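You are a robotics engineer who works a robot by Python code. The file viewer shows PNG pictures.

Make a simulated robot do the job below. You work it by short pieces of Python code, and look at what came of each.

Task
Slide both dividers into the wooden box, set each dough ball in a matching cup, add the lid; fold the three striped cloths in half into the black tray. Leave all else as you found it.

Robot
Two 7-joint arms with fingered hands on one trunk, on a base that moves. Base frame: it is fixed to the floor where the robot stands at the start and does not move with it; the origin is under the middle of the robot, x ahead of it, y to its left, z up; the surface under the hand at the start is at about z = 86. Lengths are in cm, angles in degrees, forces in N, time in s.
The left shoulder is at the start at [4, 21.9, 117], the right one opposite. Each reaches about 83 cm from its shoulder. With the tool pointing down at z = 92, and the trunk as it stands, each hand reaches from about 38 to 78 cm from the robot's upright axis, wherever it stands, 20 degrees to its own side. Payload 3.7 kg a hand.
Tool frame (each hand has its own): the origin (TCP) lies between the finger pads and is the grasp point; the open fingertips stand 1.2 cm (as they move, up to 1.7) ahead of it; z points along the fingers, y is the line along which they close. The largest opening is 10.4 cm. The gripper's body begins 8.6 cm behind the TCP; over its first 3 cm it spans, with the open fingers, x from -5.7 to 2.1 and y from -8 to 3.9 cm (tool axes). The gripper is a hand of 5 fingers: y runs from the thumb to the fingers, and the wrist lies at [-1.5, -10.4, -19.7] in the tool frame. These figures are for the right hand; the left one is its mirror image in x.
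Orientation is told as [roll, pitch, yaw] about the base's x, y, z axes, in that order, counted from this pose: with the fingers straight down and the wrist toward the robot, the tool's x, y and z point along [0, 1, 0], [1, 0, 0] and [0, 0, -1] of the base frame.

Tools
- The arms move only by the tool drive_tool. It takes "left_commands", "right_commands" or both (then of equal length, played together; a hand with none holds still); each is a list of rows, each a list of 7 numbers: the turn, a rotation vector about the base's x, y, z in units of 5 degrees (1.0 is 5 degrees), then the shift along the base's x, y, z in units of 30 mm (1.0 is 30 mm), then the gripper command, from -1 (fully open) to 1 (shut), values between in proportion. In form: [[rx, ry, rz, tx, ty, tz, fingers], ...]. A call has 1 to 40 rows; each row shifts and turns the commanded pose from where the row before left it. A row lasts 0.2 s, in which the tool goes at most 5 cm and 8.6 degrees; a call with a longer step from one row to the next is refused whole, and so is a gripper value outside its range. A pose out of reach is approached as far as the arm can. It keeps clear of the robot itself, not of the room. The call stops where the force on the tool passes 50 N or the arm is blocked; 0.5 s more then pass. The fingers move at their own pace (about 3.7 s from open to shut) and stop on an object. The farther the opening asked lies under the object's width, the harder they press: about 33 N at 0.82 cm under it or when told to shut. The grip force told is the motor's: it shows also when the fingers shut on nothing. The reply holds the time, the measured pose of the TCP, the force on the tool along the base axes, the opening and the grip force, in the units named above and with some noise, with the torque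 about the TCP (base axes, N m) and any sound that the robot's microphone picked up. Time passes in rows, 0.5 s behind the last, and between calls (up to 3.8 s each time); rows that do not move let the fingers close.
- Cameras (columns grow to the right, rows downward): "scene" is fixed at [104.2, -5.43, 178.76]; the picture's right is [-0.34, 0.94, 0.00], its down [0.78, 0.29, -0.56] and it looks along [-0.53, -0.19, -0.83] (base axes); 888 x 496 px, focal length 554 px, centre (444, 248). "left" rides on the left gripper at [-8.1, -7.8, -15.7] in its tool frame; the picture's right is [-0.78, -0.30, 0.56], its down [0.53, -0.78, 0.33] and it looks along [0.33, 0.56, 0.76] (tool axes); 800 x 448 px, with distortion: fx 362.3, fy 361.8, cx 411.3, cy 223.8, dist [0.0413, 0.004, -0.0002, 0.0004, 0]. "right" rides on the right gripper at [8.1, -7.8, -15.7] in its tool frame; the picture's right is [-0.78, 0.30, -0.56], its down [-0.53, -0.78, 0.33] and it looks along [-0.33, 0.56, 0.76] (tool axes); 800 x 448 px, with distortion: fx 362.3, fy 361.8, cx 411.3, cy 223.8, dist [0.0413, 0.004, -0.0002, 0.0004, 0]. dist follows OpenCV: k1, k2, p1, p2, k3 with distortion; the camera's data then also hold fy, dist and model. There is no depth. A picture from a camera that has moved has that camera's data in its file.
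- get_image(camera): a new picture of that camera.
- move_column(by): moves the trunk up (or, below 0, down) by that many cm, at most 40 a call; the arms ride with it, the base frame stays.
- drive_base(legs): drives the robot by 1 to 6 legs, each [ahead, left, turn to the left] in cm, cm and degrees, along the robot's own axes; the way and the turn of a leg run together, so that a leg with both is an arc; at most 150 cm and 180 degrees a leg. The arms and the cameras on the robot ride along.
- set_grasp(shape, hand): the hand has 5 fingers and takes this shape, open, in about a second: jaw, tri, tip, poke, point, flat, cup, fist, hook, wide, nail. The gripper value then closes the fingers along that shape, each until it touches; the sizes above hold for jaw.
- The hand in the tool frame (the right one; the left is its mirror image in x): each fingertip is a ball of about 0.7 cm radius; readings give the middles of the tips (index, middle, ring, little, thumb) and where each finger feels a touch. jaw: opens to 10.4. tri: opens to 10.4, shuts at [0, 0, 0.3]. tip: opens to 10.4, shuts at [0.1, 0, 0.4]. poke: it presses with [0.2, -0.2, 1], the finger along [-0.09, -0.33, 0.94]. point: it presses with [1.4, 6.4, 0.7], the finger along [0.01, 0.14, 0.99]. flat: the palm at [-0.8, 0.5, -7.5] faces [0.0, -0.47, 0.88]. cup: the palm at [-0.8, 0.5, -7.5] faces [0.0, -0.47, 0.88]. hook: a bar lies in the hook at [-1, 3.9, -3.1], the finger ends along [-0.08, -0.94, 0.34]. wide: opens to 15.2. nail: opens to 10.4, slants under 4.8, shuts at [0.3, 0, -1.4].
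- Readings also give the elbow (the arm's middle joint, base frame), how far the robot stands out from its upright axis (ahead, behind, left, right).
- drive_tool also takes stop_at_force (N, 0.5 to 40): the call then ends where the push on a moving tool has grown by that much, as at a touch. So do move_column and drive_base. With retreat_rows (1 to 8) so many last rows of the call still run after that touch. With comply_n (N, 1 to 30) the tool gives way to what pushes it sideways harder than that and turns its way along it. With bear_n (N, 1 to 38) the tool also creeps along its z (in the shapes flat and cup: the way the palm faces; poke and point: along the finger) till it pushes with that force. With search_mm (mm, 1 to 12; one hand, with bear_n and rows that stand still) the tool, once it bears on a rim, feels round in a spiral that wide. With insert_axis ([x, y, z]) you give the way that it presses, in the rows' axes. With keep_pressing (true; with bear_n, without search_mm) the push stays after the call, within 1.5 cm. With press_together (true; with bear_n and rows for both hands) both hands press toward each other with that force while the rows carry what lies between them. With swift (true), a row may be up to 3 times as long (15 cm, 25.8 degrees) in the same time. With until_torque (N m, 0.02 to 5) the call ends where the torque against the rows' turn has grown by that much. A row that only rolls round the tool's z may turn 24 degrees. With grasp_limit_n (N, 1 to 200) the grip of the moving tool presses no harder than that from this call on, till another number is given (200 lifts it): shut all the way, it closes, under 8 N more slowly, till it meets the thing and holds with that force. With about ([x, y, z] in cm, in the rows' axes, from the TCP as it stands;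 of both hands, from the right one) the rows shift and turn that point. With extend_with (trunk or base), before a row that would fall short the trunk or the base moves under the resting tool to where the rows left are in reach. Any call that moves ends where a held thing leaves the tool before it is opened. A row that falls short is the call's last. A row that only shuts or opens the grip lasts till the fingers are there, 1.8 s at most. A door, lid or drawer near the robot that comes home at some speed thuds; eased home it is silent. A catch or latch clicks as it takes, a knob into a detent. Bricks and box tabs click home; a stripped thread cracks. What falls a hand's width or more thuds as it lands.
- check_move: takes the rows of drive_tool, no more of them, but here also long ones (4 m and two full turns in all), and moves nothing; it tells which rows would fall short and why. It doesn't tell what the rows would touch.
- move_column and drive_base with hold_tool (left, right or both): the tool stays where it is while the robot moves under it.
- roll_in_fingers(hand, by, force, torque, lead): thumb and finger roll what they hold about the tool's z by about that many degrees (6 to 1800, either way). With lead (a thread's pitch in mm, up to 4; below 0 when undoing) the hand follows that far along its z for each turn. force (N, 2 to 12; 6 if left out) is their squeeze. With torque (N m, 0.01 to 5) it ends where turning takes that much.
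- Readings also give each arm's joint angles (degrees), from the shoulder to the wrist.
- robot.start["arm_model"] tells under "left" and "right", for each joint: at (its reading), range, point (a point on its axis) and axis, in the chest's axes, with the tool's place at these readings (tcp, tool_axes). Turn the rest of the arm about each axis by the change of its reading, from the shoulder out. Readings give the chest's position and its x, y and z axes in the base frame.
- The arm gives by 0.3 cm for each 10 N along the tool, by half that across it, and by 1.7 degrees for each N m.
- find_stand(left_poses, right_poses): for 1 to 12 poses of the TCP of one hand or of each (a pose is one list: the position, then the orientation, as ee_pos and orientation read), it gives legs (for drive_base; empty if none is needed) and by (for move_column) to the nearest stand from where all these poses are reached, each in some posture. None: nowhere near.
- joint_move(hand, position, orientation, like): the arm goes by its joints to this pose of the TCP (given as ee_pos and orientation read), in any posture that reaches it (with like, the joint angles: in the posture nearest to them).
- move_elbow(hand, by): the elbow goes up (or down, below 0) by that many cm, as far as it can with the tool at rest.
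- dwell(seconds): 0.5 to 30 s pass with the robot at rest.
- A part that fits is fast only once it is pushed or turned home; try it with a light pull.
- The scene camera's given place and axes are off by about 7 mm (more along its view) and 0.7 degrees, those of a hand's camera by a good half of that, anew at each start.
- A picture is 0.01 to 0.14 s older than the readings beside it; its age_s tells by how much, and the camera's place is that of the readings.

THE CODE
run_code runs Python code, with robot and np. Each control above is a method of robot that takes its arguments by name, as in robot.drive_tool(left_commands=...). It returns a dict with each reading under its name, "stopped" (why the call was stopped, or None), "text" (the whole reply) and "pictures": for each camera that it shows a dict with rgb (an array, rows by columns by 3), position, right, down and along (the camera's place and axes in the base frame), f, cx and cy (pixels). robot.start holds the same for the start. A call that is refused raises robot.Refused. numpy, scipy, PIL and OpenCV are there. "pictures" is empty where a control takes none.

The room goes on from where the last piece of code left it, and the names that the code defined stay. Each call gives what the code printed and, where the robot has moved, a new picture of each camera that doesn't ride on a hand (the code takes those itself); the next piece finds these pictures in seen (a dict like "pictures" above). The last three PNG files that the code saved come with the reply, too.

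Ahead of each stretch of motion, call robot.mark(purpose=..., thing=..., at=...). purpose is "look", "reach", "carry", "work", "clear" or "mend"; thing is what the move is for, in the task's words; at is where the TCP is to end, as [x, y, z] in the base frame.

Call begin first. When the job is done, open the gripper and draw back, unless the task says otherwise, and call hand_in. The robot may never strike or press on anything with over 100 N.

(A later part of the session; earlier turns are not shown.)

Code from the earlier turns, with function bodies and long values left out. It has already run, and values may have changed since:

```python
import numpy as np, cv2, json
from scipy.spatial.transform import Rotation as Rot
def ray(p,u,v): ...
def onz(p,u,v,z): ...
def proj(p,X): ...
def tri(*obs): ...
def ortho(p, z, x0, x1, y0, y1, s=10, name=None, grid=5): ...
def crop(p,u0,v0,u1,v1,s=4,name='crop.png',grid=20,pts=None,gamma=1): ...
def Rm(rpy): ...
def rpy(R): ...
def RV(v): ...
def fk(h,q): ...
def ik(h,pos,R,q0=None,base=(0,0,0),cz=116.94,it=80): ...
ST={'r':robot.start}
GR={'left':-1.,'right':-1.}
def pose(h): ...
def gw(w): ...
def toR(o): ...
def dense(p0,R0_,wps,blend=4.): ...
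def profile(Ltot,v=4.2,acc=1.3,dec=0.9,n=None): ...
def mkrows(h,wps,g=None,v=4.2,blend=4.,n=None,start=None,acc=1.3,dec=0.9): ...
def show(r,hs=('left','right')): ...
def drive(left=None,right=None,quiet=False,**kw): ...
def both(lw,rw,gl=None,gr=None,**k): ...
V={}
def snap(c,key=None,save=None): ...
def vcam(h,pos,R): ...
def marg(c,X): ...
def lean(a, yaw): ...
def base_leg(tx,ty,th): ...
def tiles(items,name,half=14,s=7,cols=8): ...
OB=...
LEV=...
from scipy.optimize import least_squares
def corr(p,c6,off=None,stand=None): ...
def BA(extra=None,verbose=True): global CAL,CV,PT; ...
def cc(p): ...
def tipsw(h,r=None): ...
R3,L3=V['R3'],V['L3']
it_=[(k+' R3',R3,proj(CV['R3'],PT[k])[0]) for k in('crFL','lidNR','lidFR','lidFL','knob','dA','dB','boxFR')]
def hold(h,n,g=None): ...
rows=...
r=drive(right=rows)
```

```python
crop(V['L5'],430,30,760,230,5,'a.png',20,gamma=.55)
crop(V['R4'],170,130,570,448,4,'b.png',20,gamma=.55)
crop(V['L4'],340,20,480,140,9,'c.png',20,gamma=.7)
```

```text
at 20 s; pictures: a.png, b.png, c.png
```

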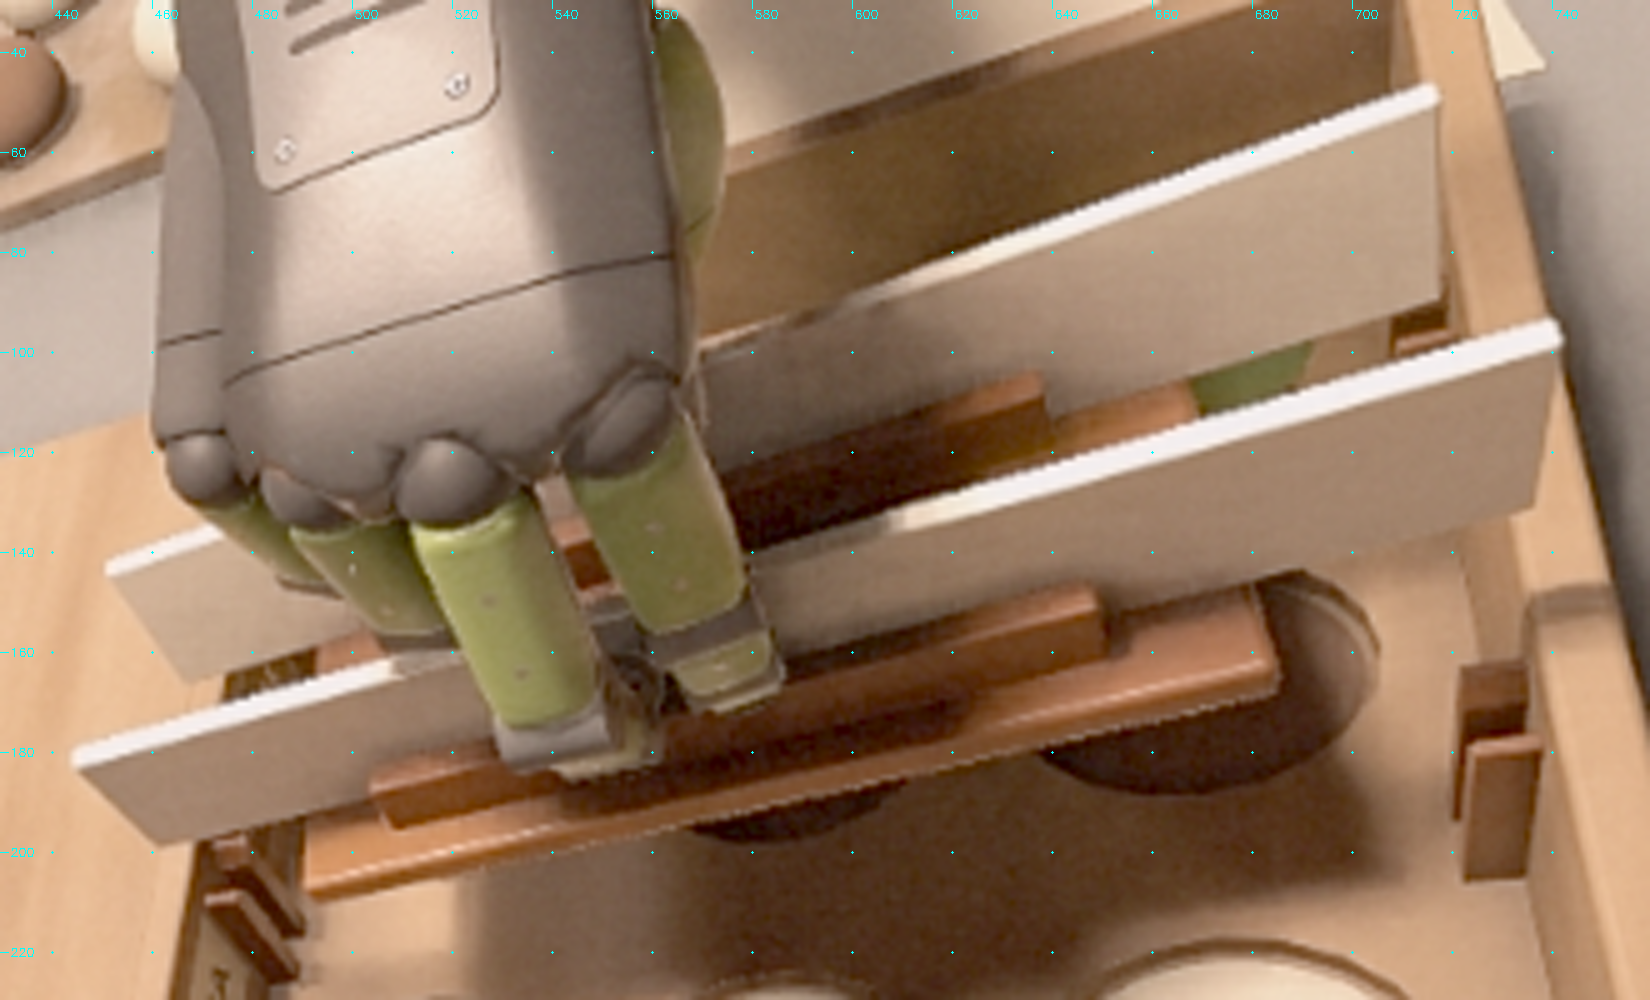

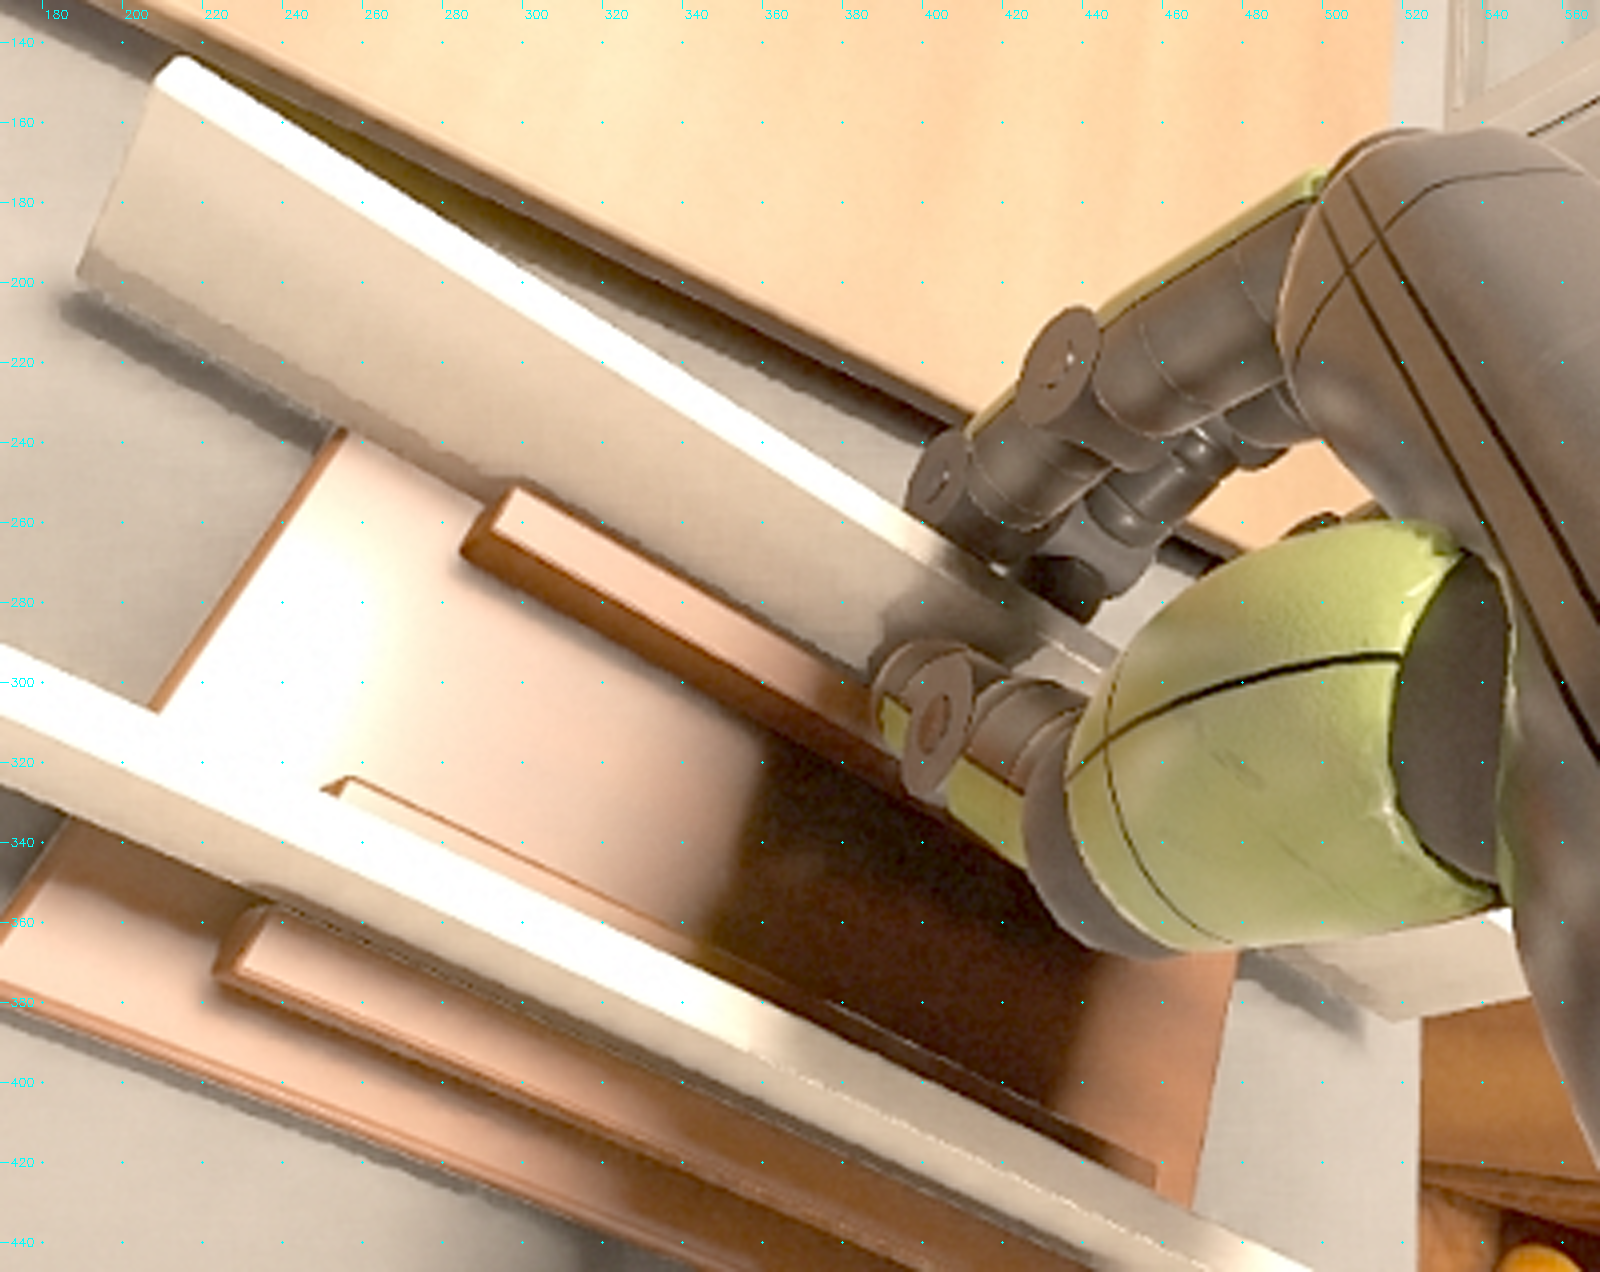

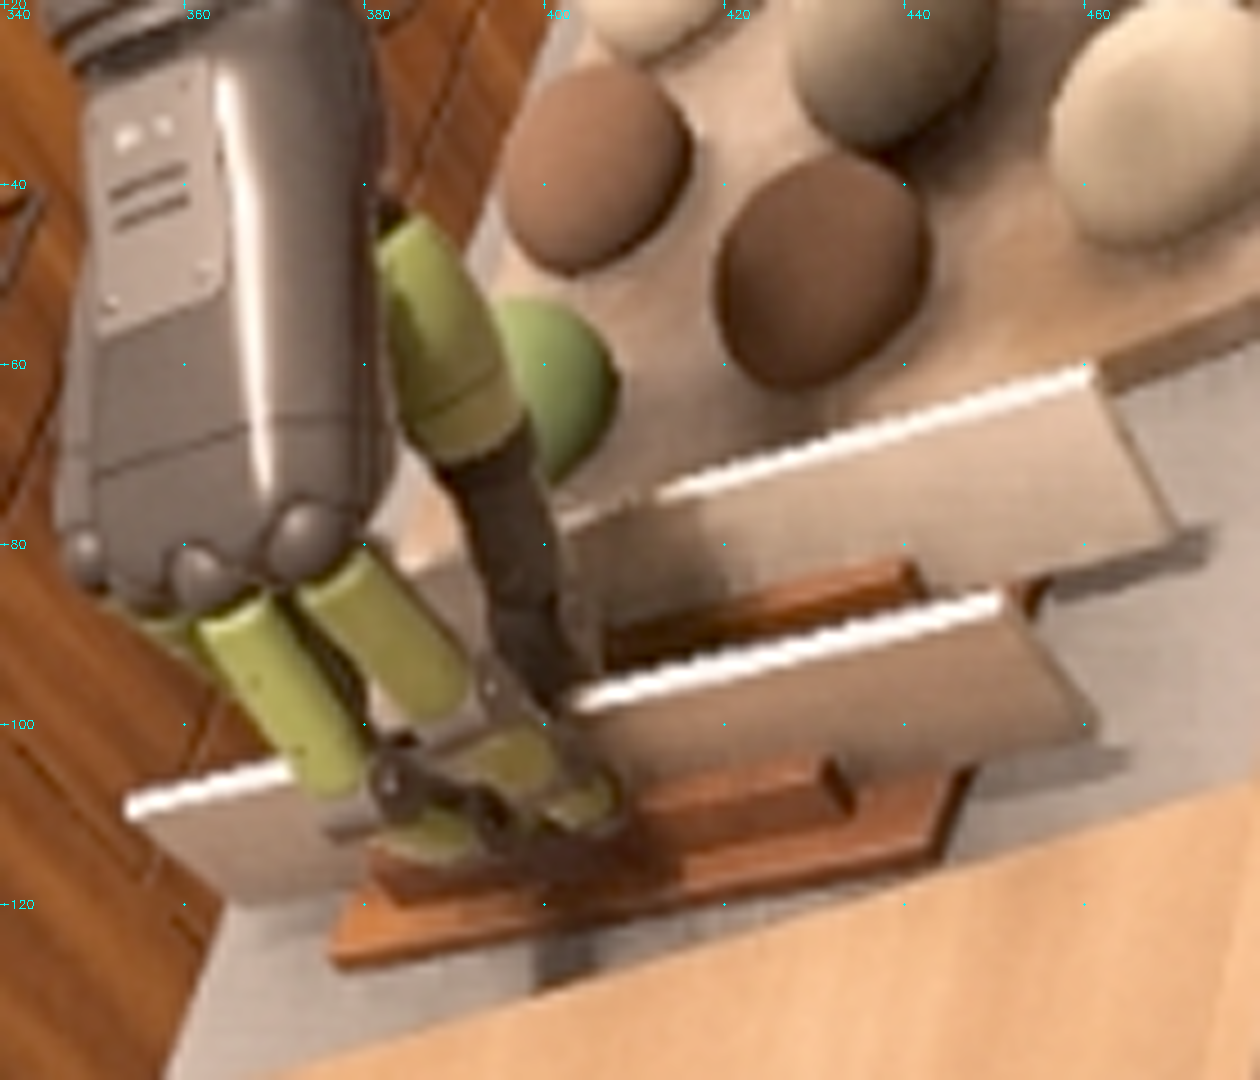

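```python
def cL(p): # left camera parked where L3 was taken
    q=dict(CV['L3']); q['rgb']=p['rgb']; return q
def cS(p): q=dict(CV['S']); q['rgb']=p['rgb']; return q
L5,R5=cL(V['L5']),cc(V['R5'])
print(V['L5']['position'],V['L3']['position'])
for n,a,b in [('B top',(741.5,96),(196,166)),('B bot',(736,131),(177,211)),('A top',(716.5,48),(91,314))]:
    print(n,tri((L5,*a),(R5,*b)))
crop(V['S5'],570,195,690,330,8,'a.png',10,gamma=.7)
crop(V['R5'],0,120,520,448,3,'b.png',20,gamma=.6)
L4,R4=cL(V['L4']),cc(V['R4'])
print(tri((L4,451,86),(R4,211.5,147)),tri((L4,461.5,101),(R4,188.5,198)),tri((L4,461,61),(R4,100,268)))
print('rail top',tri((cL(V['L0']) if 0 else CV['L0'],677,119.5),(CV['R3'],236,333)), tri((CV['L0'],609,149.5),(CV['R3'],271,275)))
```

```text
[ 35.03  31.61 122.87] [ 35.07  31.5  122.9 ]
B top (array([31.05,  7.92, 97.96]), [0.03, 0.03])
B bot (array([30.96,  7.44, 93.93]), [0.01, 0.01])
A top (array([31.77,  2.16, 97.56]), [0.03, 0.03])
(array([ 61.79, -14.74,  90.03]), [0.09, 0.09]) (array([ 61.77, -15.46,  86.13]), [0.04, 0.04]) (array([ 61.14, -20.39,  89.94]), [0.08, 0.08])
rail top (array([ 66.33, -20.24,  88.06]), [0.2, 0.2]) (array([ 66.89, -16.46,  88.11]), [0.01, 0.01])
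at 20 s; pictures: a.png, b.png
```

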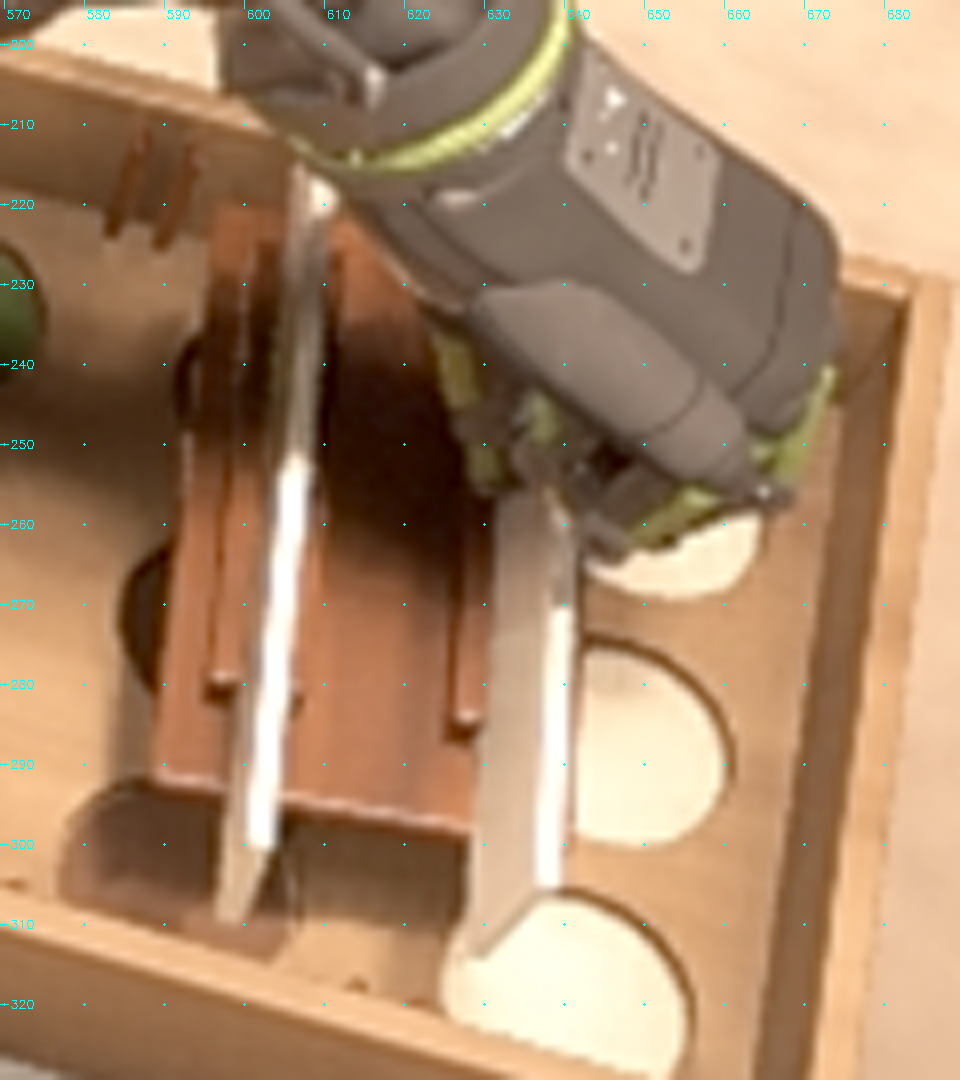

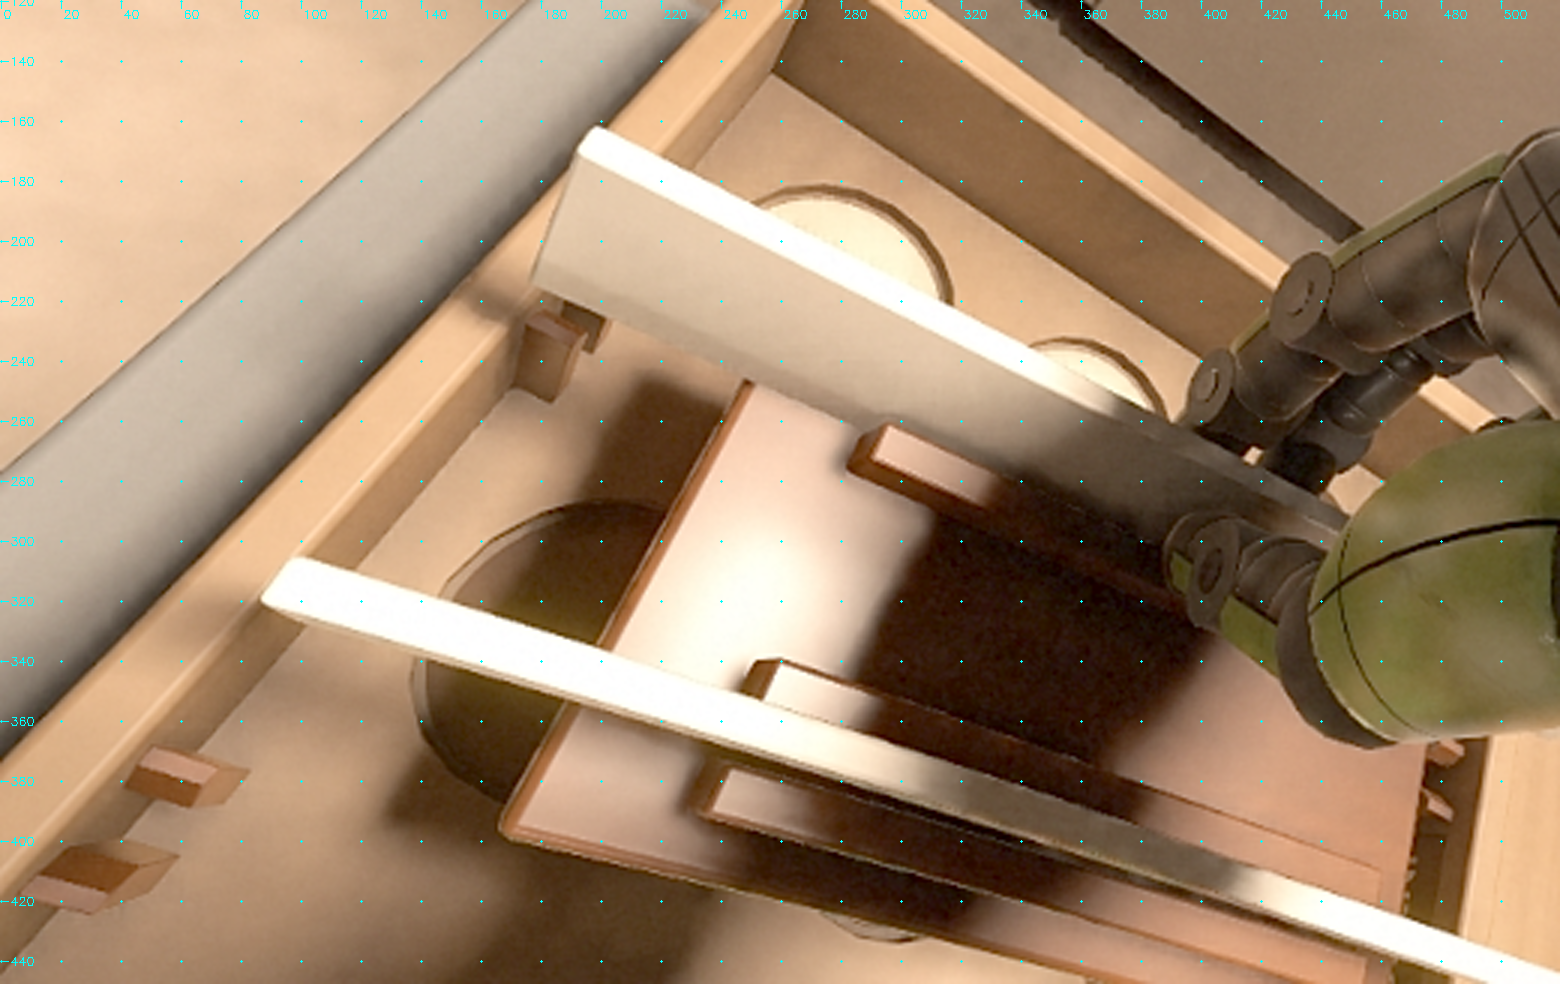

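```python
S5=cS(V['S5'])
An=tri((L5,716.5,48),(R5,91,314))[0]; Af=tri((L5,451.5,143),(S5,602,300.5)); Bf=tri((L5,445,181),(S5,637.7,305.3)); print(Af,Bf)
d=Af[0]-An; yawA=np.degrees(np.arctan2(d[1],d[0])); print('rack yaw now',yawA,'slope',d[2])
yh=90.9-(yawA+7.18); print('hand yaw',yh)
robot.mark(purpose="mend",thing="divider rack",at=[73.0,-16.5,89.2])
rows=mkrows('right',[([44,7,99],[0,0,90]),([73.0,-16.5,99],[0,0,yh]),([73.0,-16.5,91.0],[0,0,yh])],v=3,blend=[1.5,3.5],acc=.5,dec=.5)
r=drive(right=rows)
snap('right','R6','r.png');snap('left','L6','l.png')
```

```text
(array([54.08,  4.87, 96.86]), [0.04, 0.04]) (array([53.33, 10.58, 97.43]), [0.01, 0.01])
rack yaw now 6.925798976913194 slope -0.7000000000000028
hand yaw 76.79420102308681
t=25.2 stopped=None base=[9.21, -17.7, 24.5] cz=121.95
 right: [73.02, -16.54, 90.97] [-0.2, 0.0, 76.7] F=[-0.1, -0.2, -1.8] M=[0.05, -0.03, 0.0] gap=0.39 gf=20.1 q=[46, 36, -30, 74, 70, -75, -39] el=[48.11, -43.7, 104.99]
 right_touch: [[1.23, 0.84, 1.02], [-0.87, 0.48, 0.21], None, None, [0.11, -0.13, 0.18]]
at 26 s; pictures: scene, r.png, l.png
```

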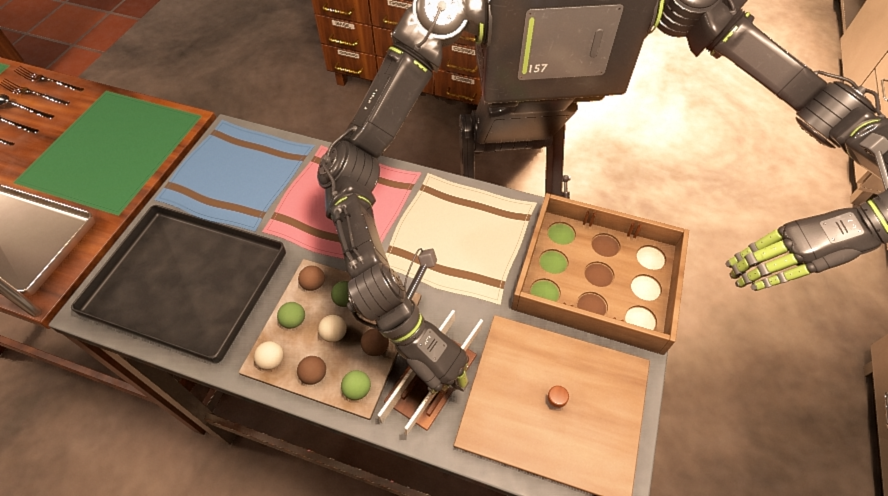

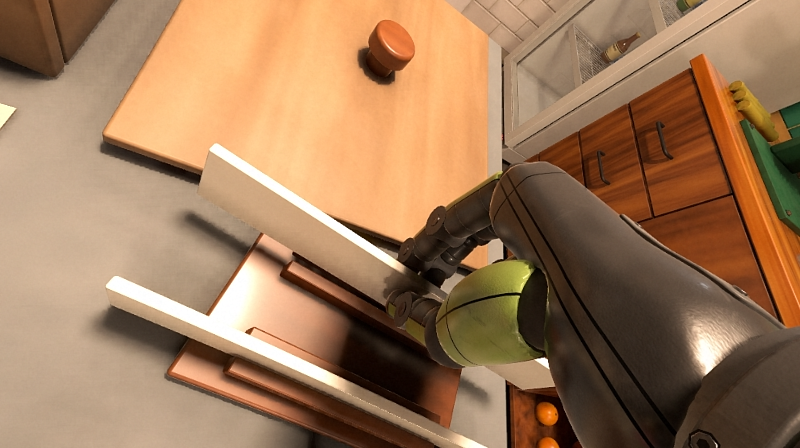

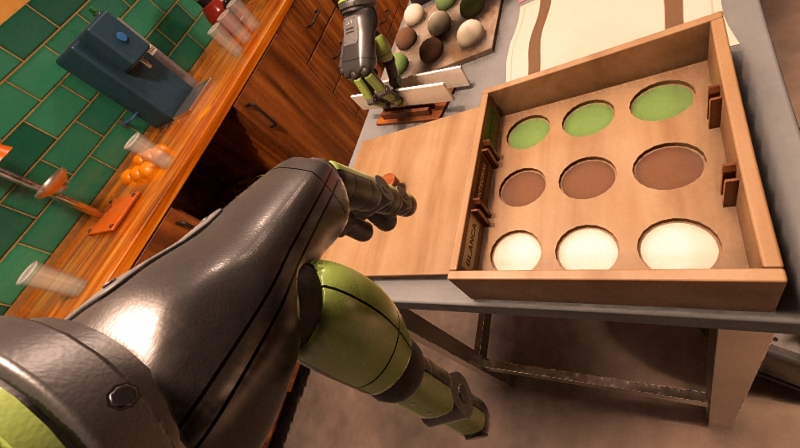

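```python
S6=cS(snap('scene','S6')); R6=cc(V['R6']); L6=cL(V['L6'])
crop(S6,360,295,500,450,7,'a.png',10,pts=proj(S6,[PT[k] for k in('dA','dB','dAf','dBf')]))
print(tri((S6,453.5,310.5),(R6,111,280),(L6,464,65)),tri((S6,481.5,319.5),(R6,213,147)))
```

```text
(array([ 60.76, -19.18,  89.68]), [0.13, 0.28, 0.41]) (array([ 62.12, -13.59,  92.06]), [0.06, 0.06])
at 26 s; pictures: a.png
```

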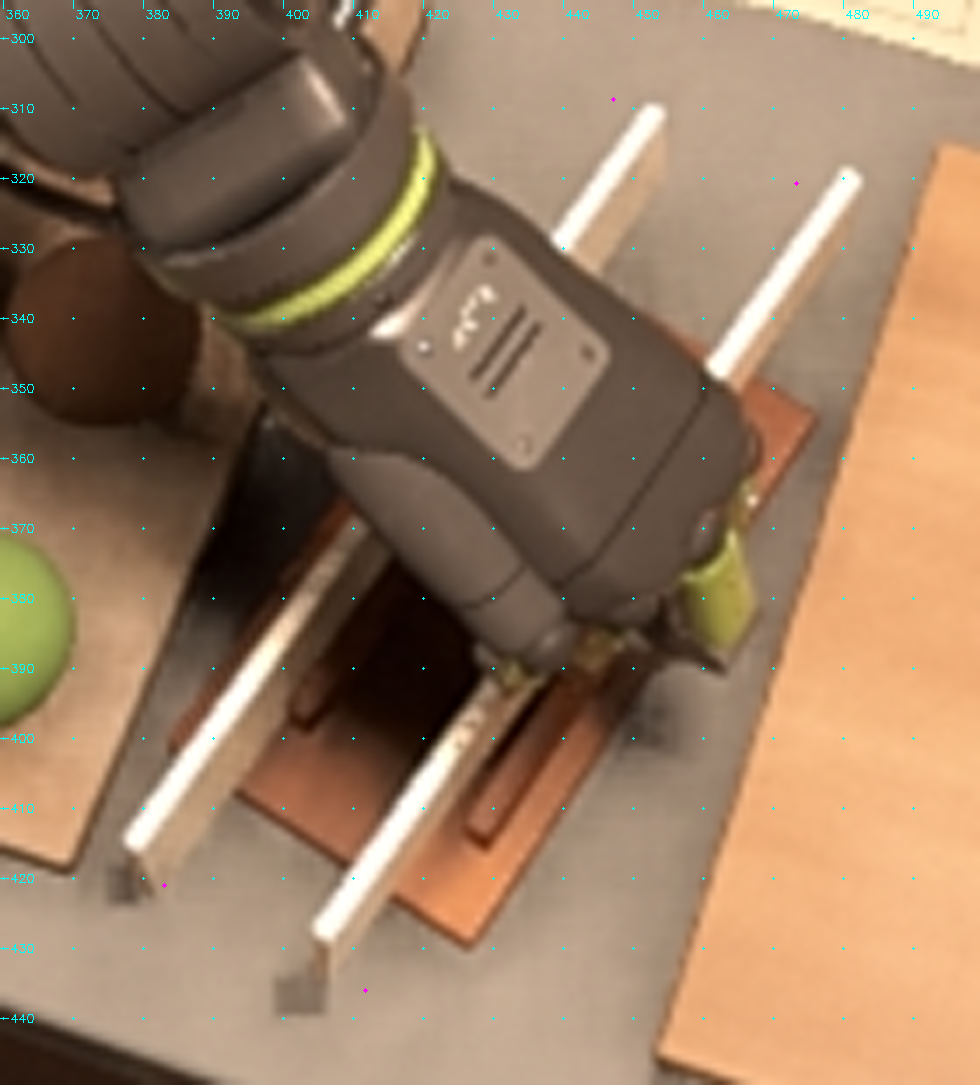

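```python
print(ST['r']['text'])
crop(L6,340,40,480,140,10,'a.png',10,gamma=.7)
crop(R6,90,130,570,448,3,'b.png',20,gamma=.6)
for n,uv in [('near+y',(476.3,353.5)),('far+y',(426.5,429.5)),('far-y',(383.5,401.5))]: print(n,onz(S6,*uv,86.15).round(2))
print('near-y',onz(R6,166,374,86.15).round(2))
for n,uv in [('near+y',(473.3,349.8)),('far+y',(432,428.8)),('far-y',(386,405)),('near-y',(430,329))]: print('orig',n,onz(S6,*uv,86.15).round(2))
print(onz(S6,378.7,416,89.95),onz(S6,453.2,310,89.95),onz(S6,405.7,428.3,91.8))
```

```text
time: 25.2
left_ee_pos: [45.95, 26.11, 107.94]
left_orientation: [-5.4, -8.7, -59.4]
left_ft_force: [0.0, -0.1, 0.1]
left_moment: [0.03, 0.0, 0.0]
left_finger_gap: 10.37
left_grasp_force: 0.1
left_shape: jaw
left_fingertips: [[-0.61, 5.7, 0.31], [1.15, 5.94, 0.42], [2.75, 6.0, 0.01], [4.24, 5.73, -1.98], [0.02, -5.96, 0.16]]
left_joint angles: [66.6, 44.3, -39.2, 73.3, 106.3, -97.5, -54.3]
left_elbow: [15.59, 32.8, 114.11]
right_ee_pos: [73.02, -16.54, 90.97]
right_orientation: [-0.2, 0.0, 76.7]
right_ft_force: [-0.1, -0.2, -1.8]
right_moment: [0.05, -0.03, 0.0]
right_finger_gap: 0.39
right_grasp_force: 20.1
right_shape: tri
right_fingertips: [[0.96, 0.83, 0.37], [-0.86, 0.98, 0.22], [-2.5, -0.44, -6.56], [-3.75, -0.47, -7.05], [0.14, -0.57, 0.19]]
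right_touch: [[1.23, 0.84, 1.02], [-0.87, 0.48, 0.21], -, -, [0.11, -0.13, 0.18]]
right_joint angles: [45.6, 36.4, -29.6, 74.3, 70.2, -74.8, -39.0]
right_elbow: [48.11, -43.7, 104.99]
right joints allow a turn about the tool's z of: [130.0, -50.0]
trunk travel left (down, up): [-45.7, 1.5]
robot x, y, heading: [9.21, -17.7, 24.5]
stands out: [64.0, 30.0, 51.0, 48.0]
chest position: [10.12, -17.23, 121.95]
chest axes: [[0.9085, 0.4178, -0.0033], [-0.4178, 0.9085, 0.0], [0.003, 0.0014, 1.0]]
near+y [ 65.91 -12.96  86.15]
far+y [ 81.54 -16.55  86.15]
far-y [ 79.64 -25.14  86.15]
near-y [ 63.94 -21.71  86.15]
orig near+y [ 65.42 -13.69  86.15]
orig far+y [ 81.12 -15.73  86.15]
orig far-y [ 80.05 -24.5   86.15]
orig near-y [ 64.24 -22.49  86.15]
[ 83.12292873 -24.09394824  89.95      ] [ 60.95923817 -19.16407125  89.95      ] [ 83.89803784 -18.95776295  91.8       ]
at 26 s; pictures: a.png, b.png
```

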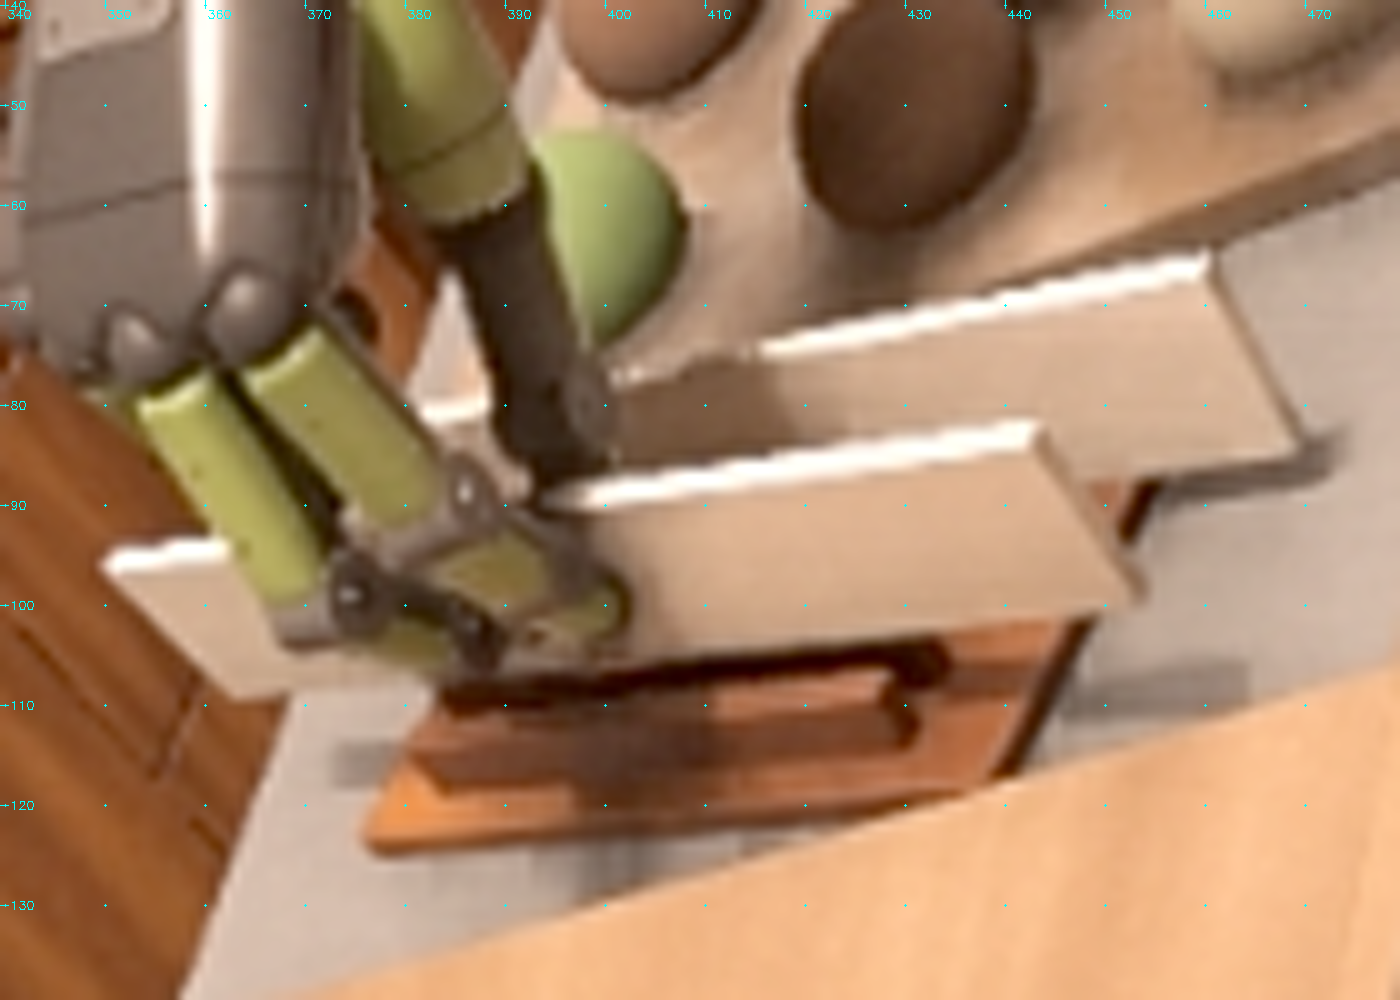

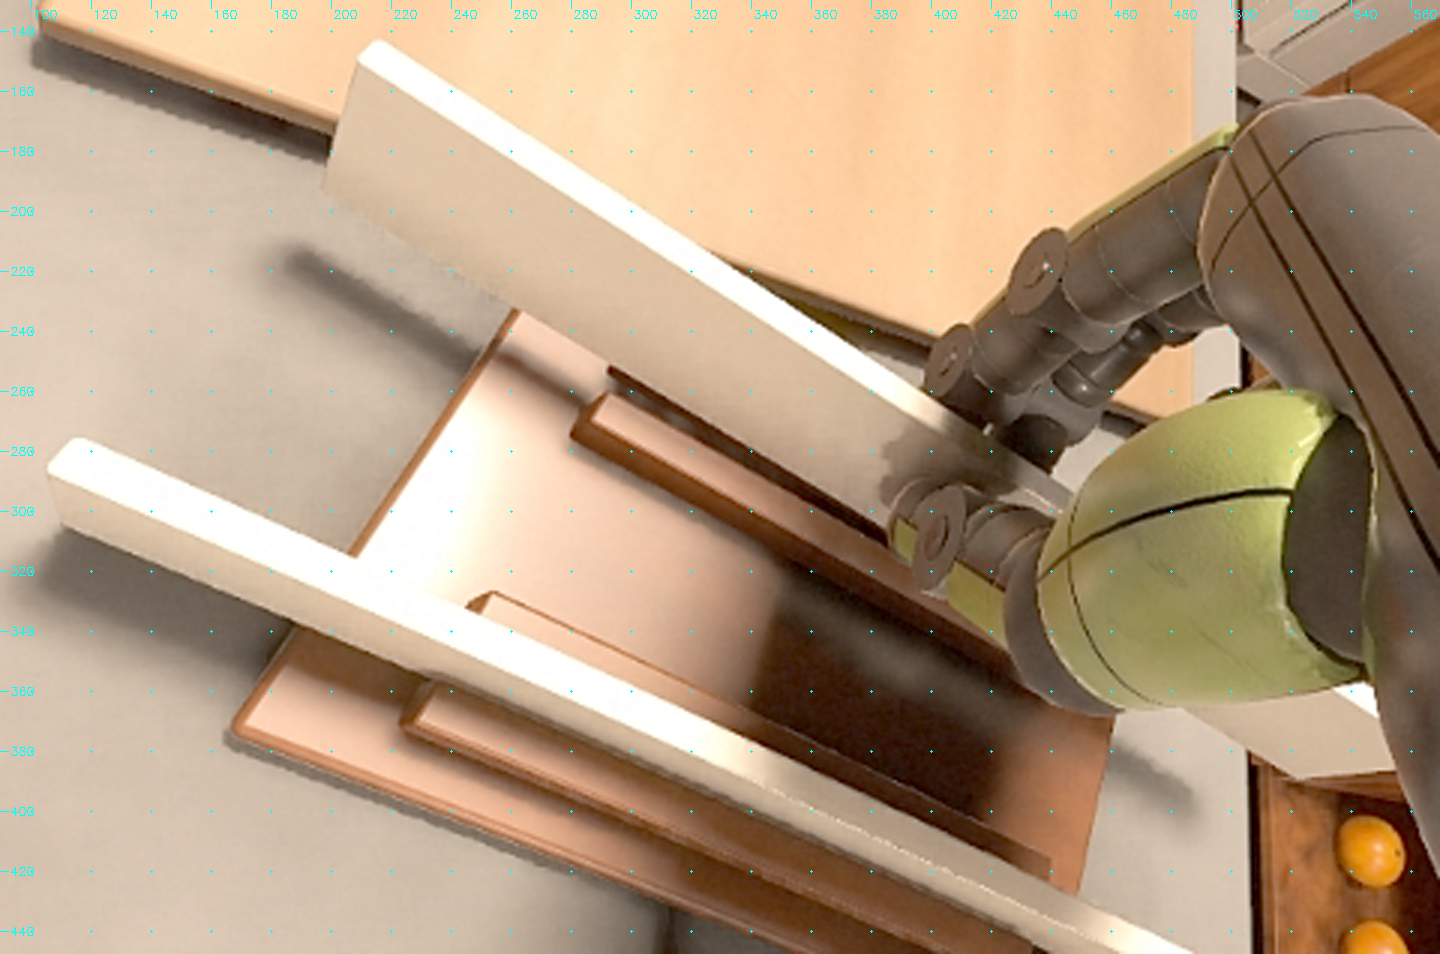

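```python
r=robot.dwell(seconds=0.5); ST['r']=r; show(r,['right']); print(r['right_fingertips'])
R7=cc(snap('right','R7')); L7=cL(snap('left','L7'))
print(np.abs(R7['rgb'].astype(int)-R6['rgb']).mean())
DL,DT_,DH=22.65,0.6,3.9
def dpt(x,c): return x[:3]+RV(x[3:6])@(np.array(c)*[DL/2,DT_/2,DH/2])
def fitdiv(obs,x0):
    f=lambda x:np.concatenate([(proj(p,dpt(x,c))[0]-uv)*w for p,c,uv,w in obs])
    s=least_squares(f,np.array(x0,float)); print('res',s.fun.round(1)); return s.x
x=fitdiv([(L6,(-1,0,1),(443,82.7),1),(L6,(-1,1,-1),(454,99.5),1),(L6,(1,0,1),(350,95.7),1),(L6,(1,1,-1),(362.5,109),1),
 (R6,(-1,0,1),(212.3,146.5),1),(R6,(-1,-1,-1),(196.5,192.5),1),(R6,(1,-1,-1),(521,388.5),1),(S6,(-1,0,1),(481.7,319.3),1),(S6,(1,0,1),(405.7,428.7),1)],[73,-16,90,0,0,-13])
print(x.round(2),Rot.from_matrix(RV(x[3:])).as_euler('xyz',degrees=True).round(1))
pT,RT=pose('right'); DB=(RT.T@(x[:3]-pT),RT.T@RV(x[3:])); print(DB[0])
crop(V['L3'],690,70,760,220,7,'a.png',10,gamma=.6);crop(V['L3'],455,125,515,240,9,'b.png',10,gamma=.6);crop(V['L1'],435,170,535,295,8,'c.png',10,gamma=.6)
```

```text
t=26.5 stopped=None base=[9.21, -17.7, 24.5] cz=121.95
 right: [73.02, -16.51, 91.07] [-0.2, 0.1, 76.7] F=[0.0, -0.1, -0.6] M=[0.03, 0.0, 0.01] gap=0.43 gf=20.3 q=[46, 36, -30, 74, 70, -75, -39] el=[48.21, -43.6, 105.0]
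 left_mean force: [-0.11, -0.14, 0.02]
 right_mean force: [0.02, -0.03, -0.44]
 right_touch: [[1.03, 0.42, 0.4], [-0.89, 0.43, 0.06], None, None, [0.21, -0.08, 0.21]]
[[0.96, 0.8, 0.46], [-0.87, 0.92, 0.29], [-2.5, -0.44, -6.56], [-3.75, -0.47, -7.05], [0.23, -0.62, 0.2]]
7.0241517857142854
res [-1.6 -0.2 -2.   2.1 -1.2 -1.3 -1.6  0.3  0.3 -0.5 -1.4  0.7 -0.9 -0.7
 -0.3  0.7 -1.7 -0.6]
[ 73.12 -16.45  90.22  -2.95  -0.47 -14.25] [ -2.9  -0.8 -14.2]
[-0.07848162  0.08206046  0.853766  ]
at 26 s; pictures: scene, a.png, b.png, c.png
```

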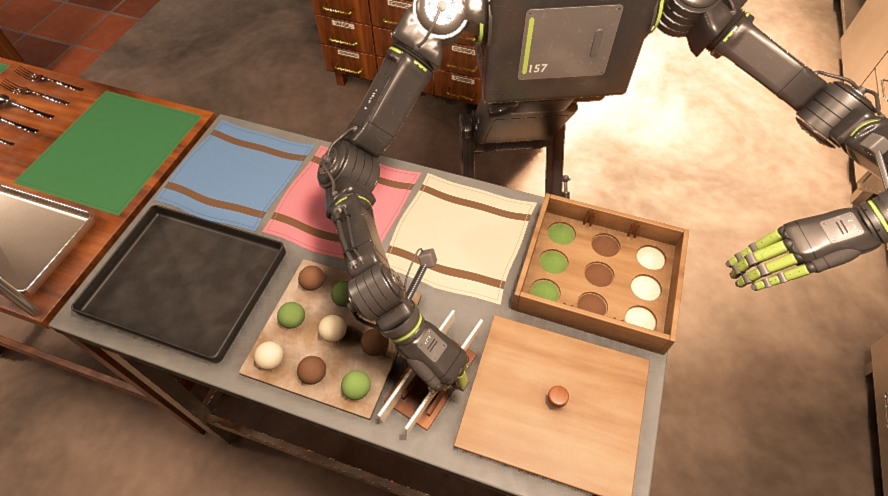

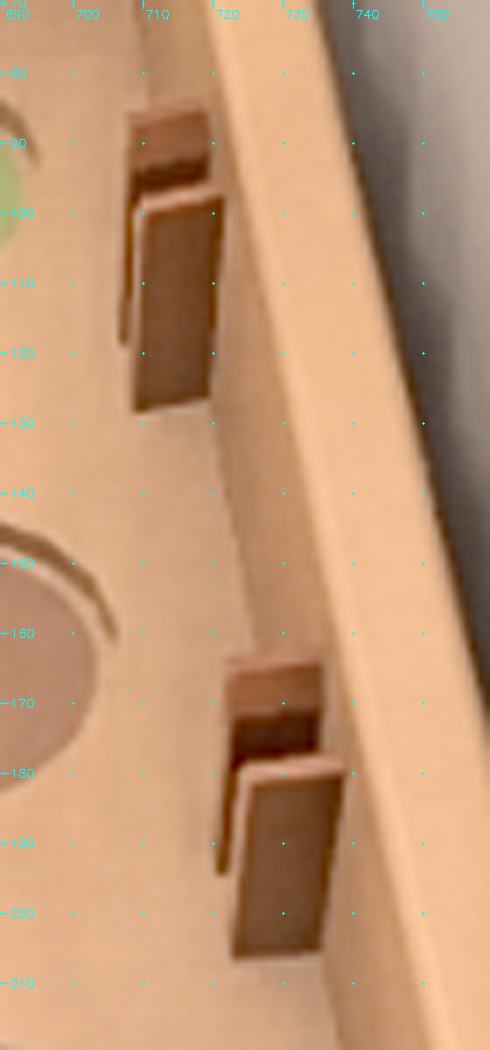

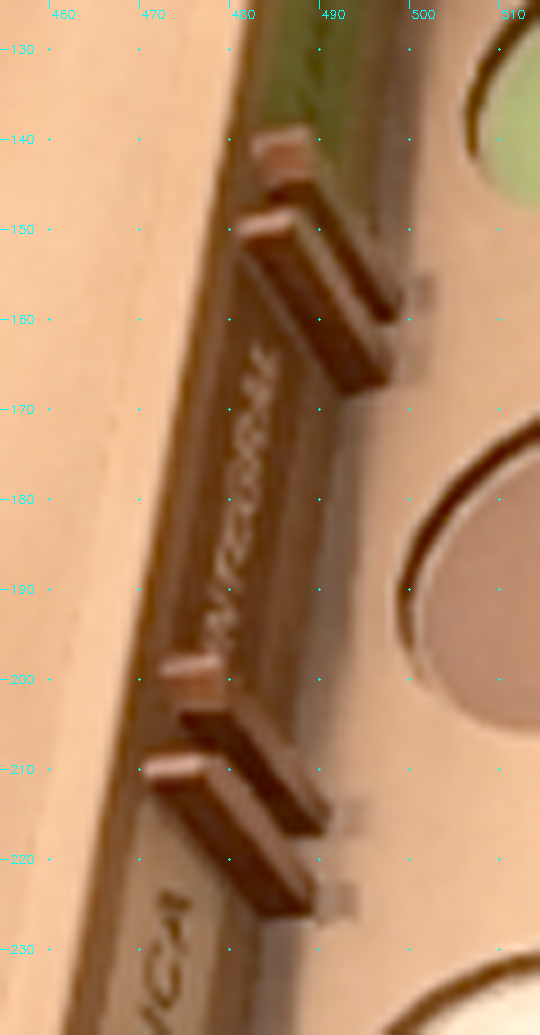

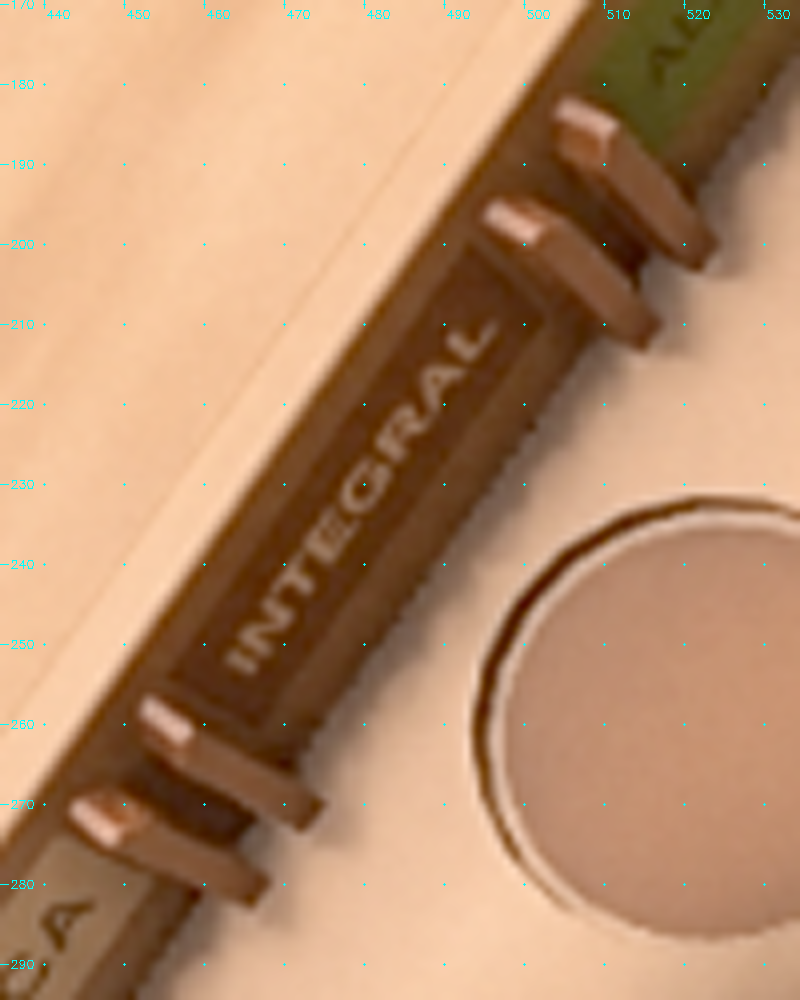

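```python
V['R5']['cam']='right'
OB.update({'fr1':{'L1':(511,185.5),'L3':(488.7,139.3),'S2':(564,302.7)},'fr2':{'L1':(501.3,198.8),'L3':(487,148.6),'S2':(571.5,304.7)},
'fr3':{'L1':(458,261.7),'L3':(479,198),'S2':(614,317.3)},'fr4':{'L1':(449.3,274.3),'L3':(477.5,209.2),'S2':(621.5,319.5)},
'nr1':{'L3':(708,86),'R5':(32,422)},'nr2':{'L3':(709,98.5),'R5':(69,397.5)},'nr3':{'L3':(722,164.3),'R5':(193.5,231.5)},'nr4':{'L3':(724,180)},
'iFR':{'L3':(487.5,92.7),'L1':(549.3,110),'S2':(520,290.7)},'iNR':{'L3':(709.5,21),'S2':(549.5,197.5)},'iFL':{'L3':(457,269.3),'S2':(669.7,334.8)},'iNL':{'L3':(761.5,267),'S2':(682.8,232.5),'R5':(271,109.5)}})
OB['boxNL']['R5']=(268,91); OB['boxFR']['R3']=(104.5,36.5); OB['lidFL']['R3']=(486.5,83.4)
LEV['rail']=['fr1','fr2','fr3','fr4','nr1','nr2','nr3','nr4']; LEV['box']+=['iFR','iNR','iFL','iNL']
BA()
it_=[(k+' '+v,V[v],proj(CV.get(v,CV['S']),PT[k])[0]) for k in LEV['rail']+['iFR','iNR','iFL','iNL'] for v in OB[k]]
tiles(it_,'a.png')
```

```text
{'scene': array([ 0.31,  0.46, -1.02, -0.32,  0.04,  0.14]), 'left': array([-0.19,  0.14,  0.04,  0.17, -0.21,  0.15]), 'right': array([-0.15, -0.07,  0.04, -0.1 , -0.07, -0.3 ])} [[-0.37  0.14 -0.07]]
{'L0': [-0.03, -0.06, 0.06, 0.04, -0.09, -0.15], 'L1': [-0.0, 0.07, 0.03, -0.0, -0.01, -0.06], 'L2': [-0.11, 0.05, 0.04, -0.0, -0.02, 0.06], 'L3': [0.14, -0.11, -0.1, 0.05, -0.04, 0.07], 'R0': [0.04, -0.0, -0.01, -0.01, -0.03, 0.13], 'R1': [-0.03, 0.01, -0.01, -0.11, -0.05, 0.1], 'R2': [0.03, -0.0, -0.05, -0.12, -0.03, 0.13], 'R3': [-0.03, -0.03, 0.09, 0.03, 0.04, 0.01], 'R5': [-0.05, 0.01, -0.05, 0.01, 0.04, -0.33]}
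crFL [ 54.6  -11.9   85.64] {'S2': 0.5, 'L0': 0.5, 'L2': 0.3, 'R1': 0.2, 'R2': 0.3, 'R3': 0.4}
crFR [ 54.64 -36.9   85.66] {'S2': 0.9, 'R0': 0.4, 'R2': 0.0}
crNR [ 28.42 -36.81  85.65] {'S2': 0.2, 'R0': 0.1, 'R1': 0.2}
crNL [ 28.36 -11.63  85.68] {'S2': 0.5, 'R1': 0.3, 'L3': 0.1}
pkNL [ 28.83 -38.09  85.66] {'S2': 0.4, 'R0': 0.1, 'R1': 0.1}
pkFL [ 55.02 -38.21  85.64] {'S2': 0.4, 'R0': 0.2, 'R2': 0.1}
lidNR [ 57.78 -12.21  86.8 ] {'S2': 0.3, 'L0': 0.4, 'L2': 0.3, 'R1': 0.1, 'R2': 0.3, 'R3': 0.4}
lidFR [ 82.55 -11.45  86.81] {'S2': 0.4, 'L0': 0.4, 'L1': 0.7, 'L2': 0.5, 'L3': 1.6}
lidFL [81.66 16.74 86.81] {'L2': 0.0, 'R3': 0.0}
lidNL [57.01 16.22 86.83] {'S2': 0.7, 'R2': 0.6}
knob [69.69  2.33 89.69] {'S2': 0.6, 'L1': 0.2, 'L2': 0.3, 'R1': 0.4, 'R2': 0.4, 'R3': 0.2}
boxFR [54.95 -9.62 91.56] {'S2': 0.6, 'L0': 0.2, 'L2': 0.3, 'R1': 0.2, 'R2': 0.5, 'L3': 1.1, 'R3': 0.3}
boxFL [54.52 18.7  91.56] {'S2': 0.6, 'L2': 0.2, 'L3': 0.1}
boxNR [ 30.17 -10.03  91.54] {'S2': 1.1, 'L3': 0.2}
boxNL [29.79 18.31 91.57] {'S2': 0.5, 'L3': 0.5, 'R5': 0.5}
dA [ 61.16 -20.24  90.07] {'S2': 0.4, 'L0': 0.3, 'L2': 0.1, 'R2': 0.4, 'R3': 0.1, 'L3': 0.6}
dB [ 61.82 -15.07  90.04] {'S2': 0.5, 'L0': 0.6, 'L2': 0.4, 'R2': 0.5, 'L1': 0.3, 'R1': 0.6, 'R3': 0.2, 'L3': 0.7}
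dAf [ 83.65 -23.06  90.05] {'S2': 0.0}
dBf [ 84.28 -17.86  90.05] {'S2': 0.4, 'L1': 0.7, 'L3': 0.5}
bdNL [ 58.1  -26.67  86.43] {'S2': 0.2, 'R2': 0.1}
blFL [ 55.45 -64.48  85.66] {'S2': 0.0}
fr1 [53.08 -0.83 90.67] {'L1': 0.4, 'L3': 0.2, 'S2': 0.6}
fr2 [53.07  0.7  90.67] {'L1': 0.2, 'L3': 0.2, 'S2': 0.4}
fr3 [52.91  8.23 90.67] {'L1': 0.2, 'L3': 0.1, 'S2': 0.4}
fr4 [52.87  9.73 90.66] {'L1': 0.2, 'L3': 0.3, 'S2': 0.7}
nr1 [31.74 -1.17 90.7 ] {'L3': 0.6, 'R5': 0.2}
nr2 [32.12 -0.15 90.6 ] {'L3': 5.5, 'R5': 0.8}
nr3 [31.66  8.03 90.75] {'L3': 1.2, 'R5': 0.5}
nr4 [31.7   9.43 90.67] {'L3': 0.0}
iFR [54.04 -8.71 91.54] {'L3': 0.4, 'L1': 0.2, 'S2': 0.7}
iNR [31.09 -9.05 91.55] {'L3': 0.1, 'S2': 0.2}
iFL [53.5  17.72 91.55] {'L3': 0.3, 'S2': 0.4}
iNL [30.71 17.34 91.5 ] {'L3': 1.0, 'S2': 0.3, 'R5': 1.4}
at 26 s; pictures: a.png
```

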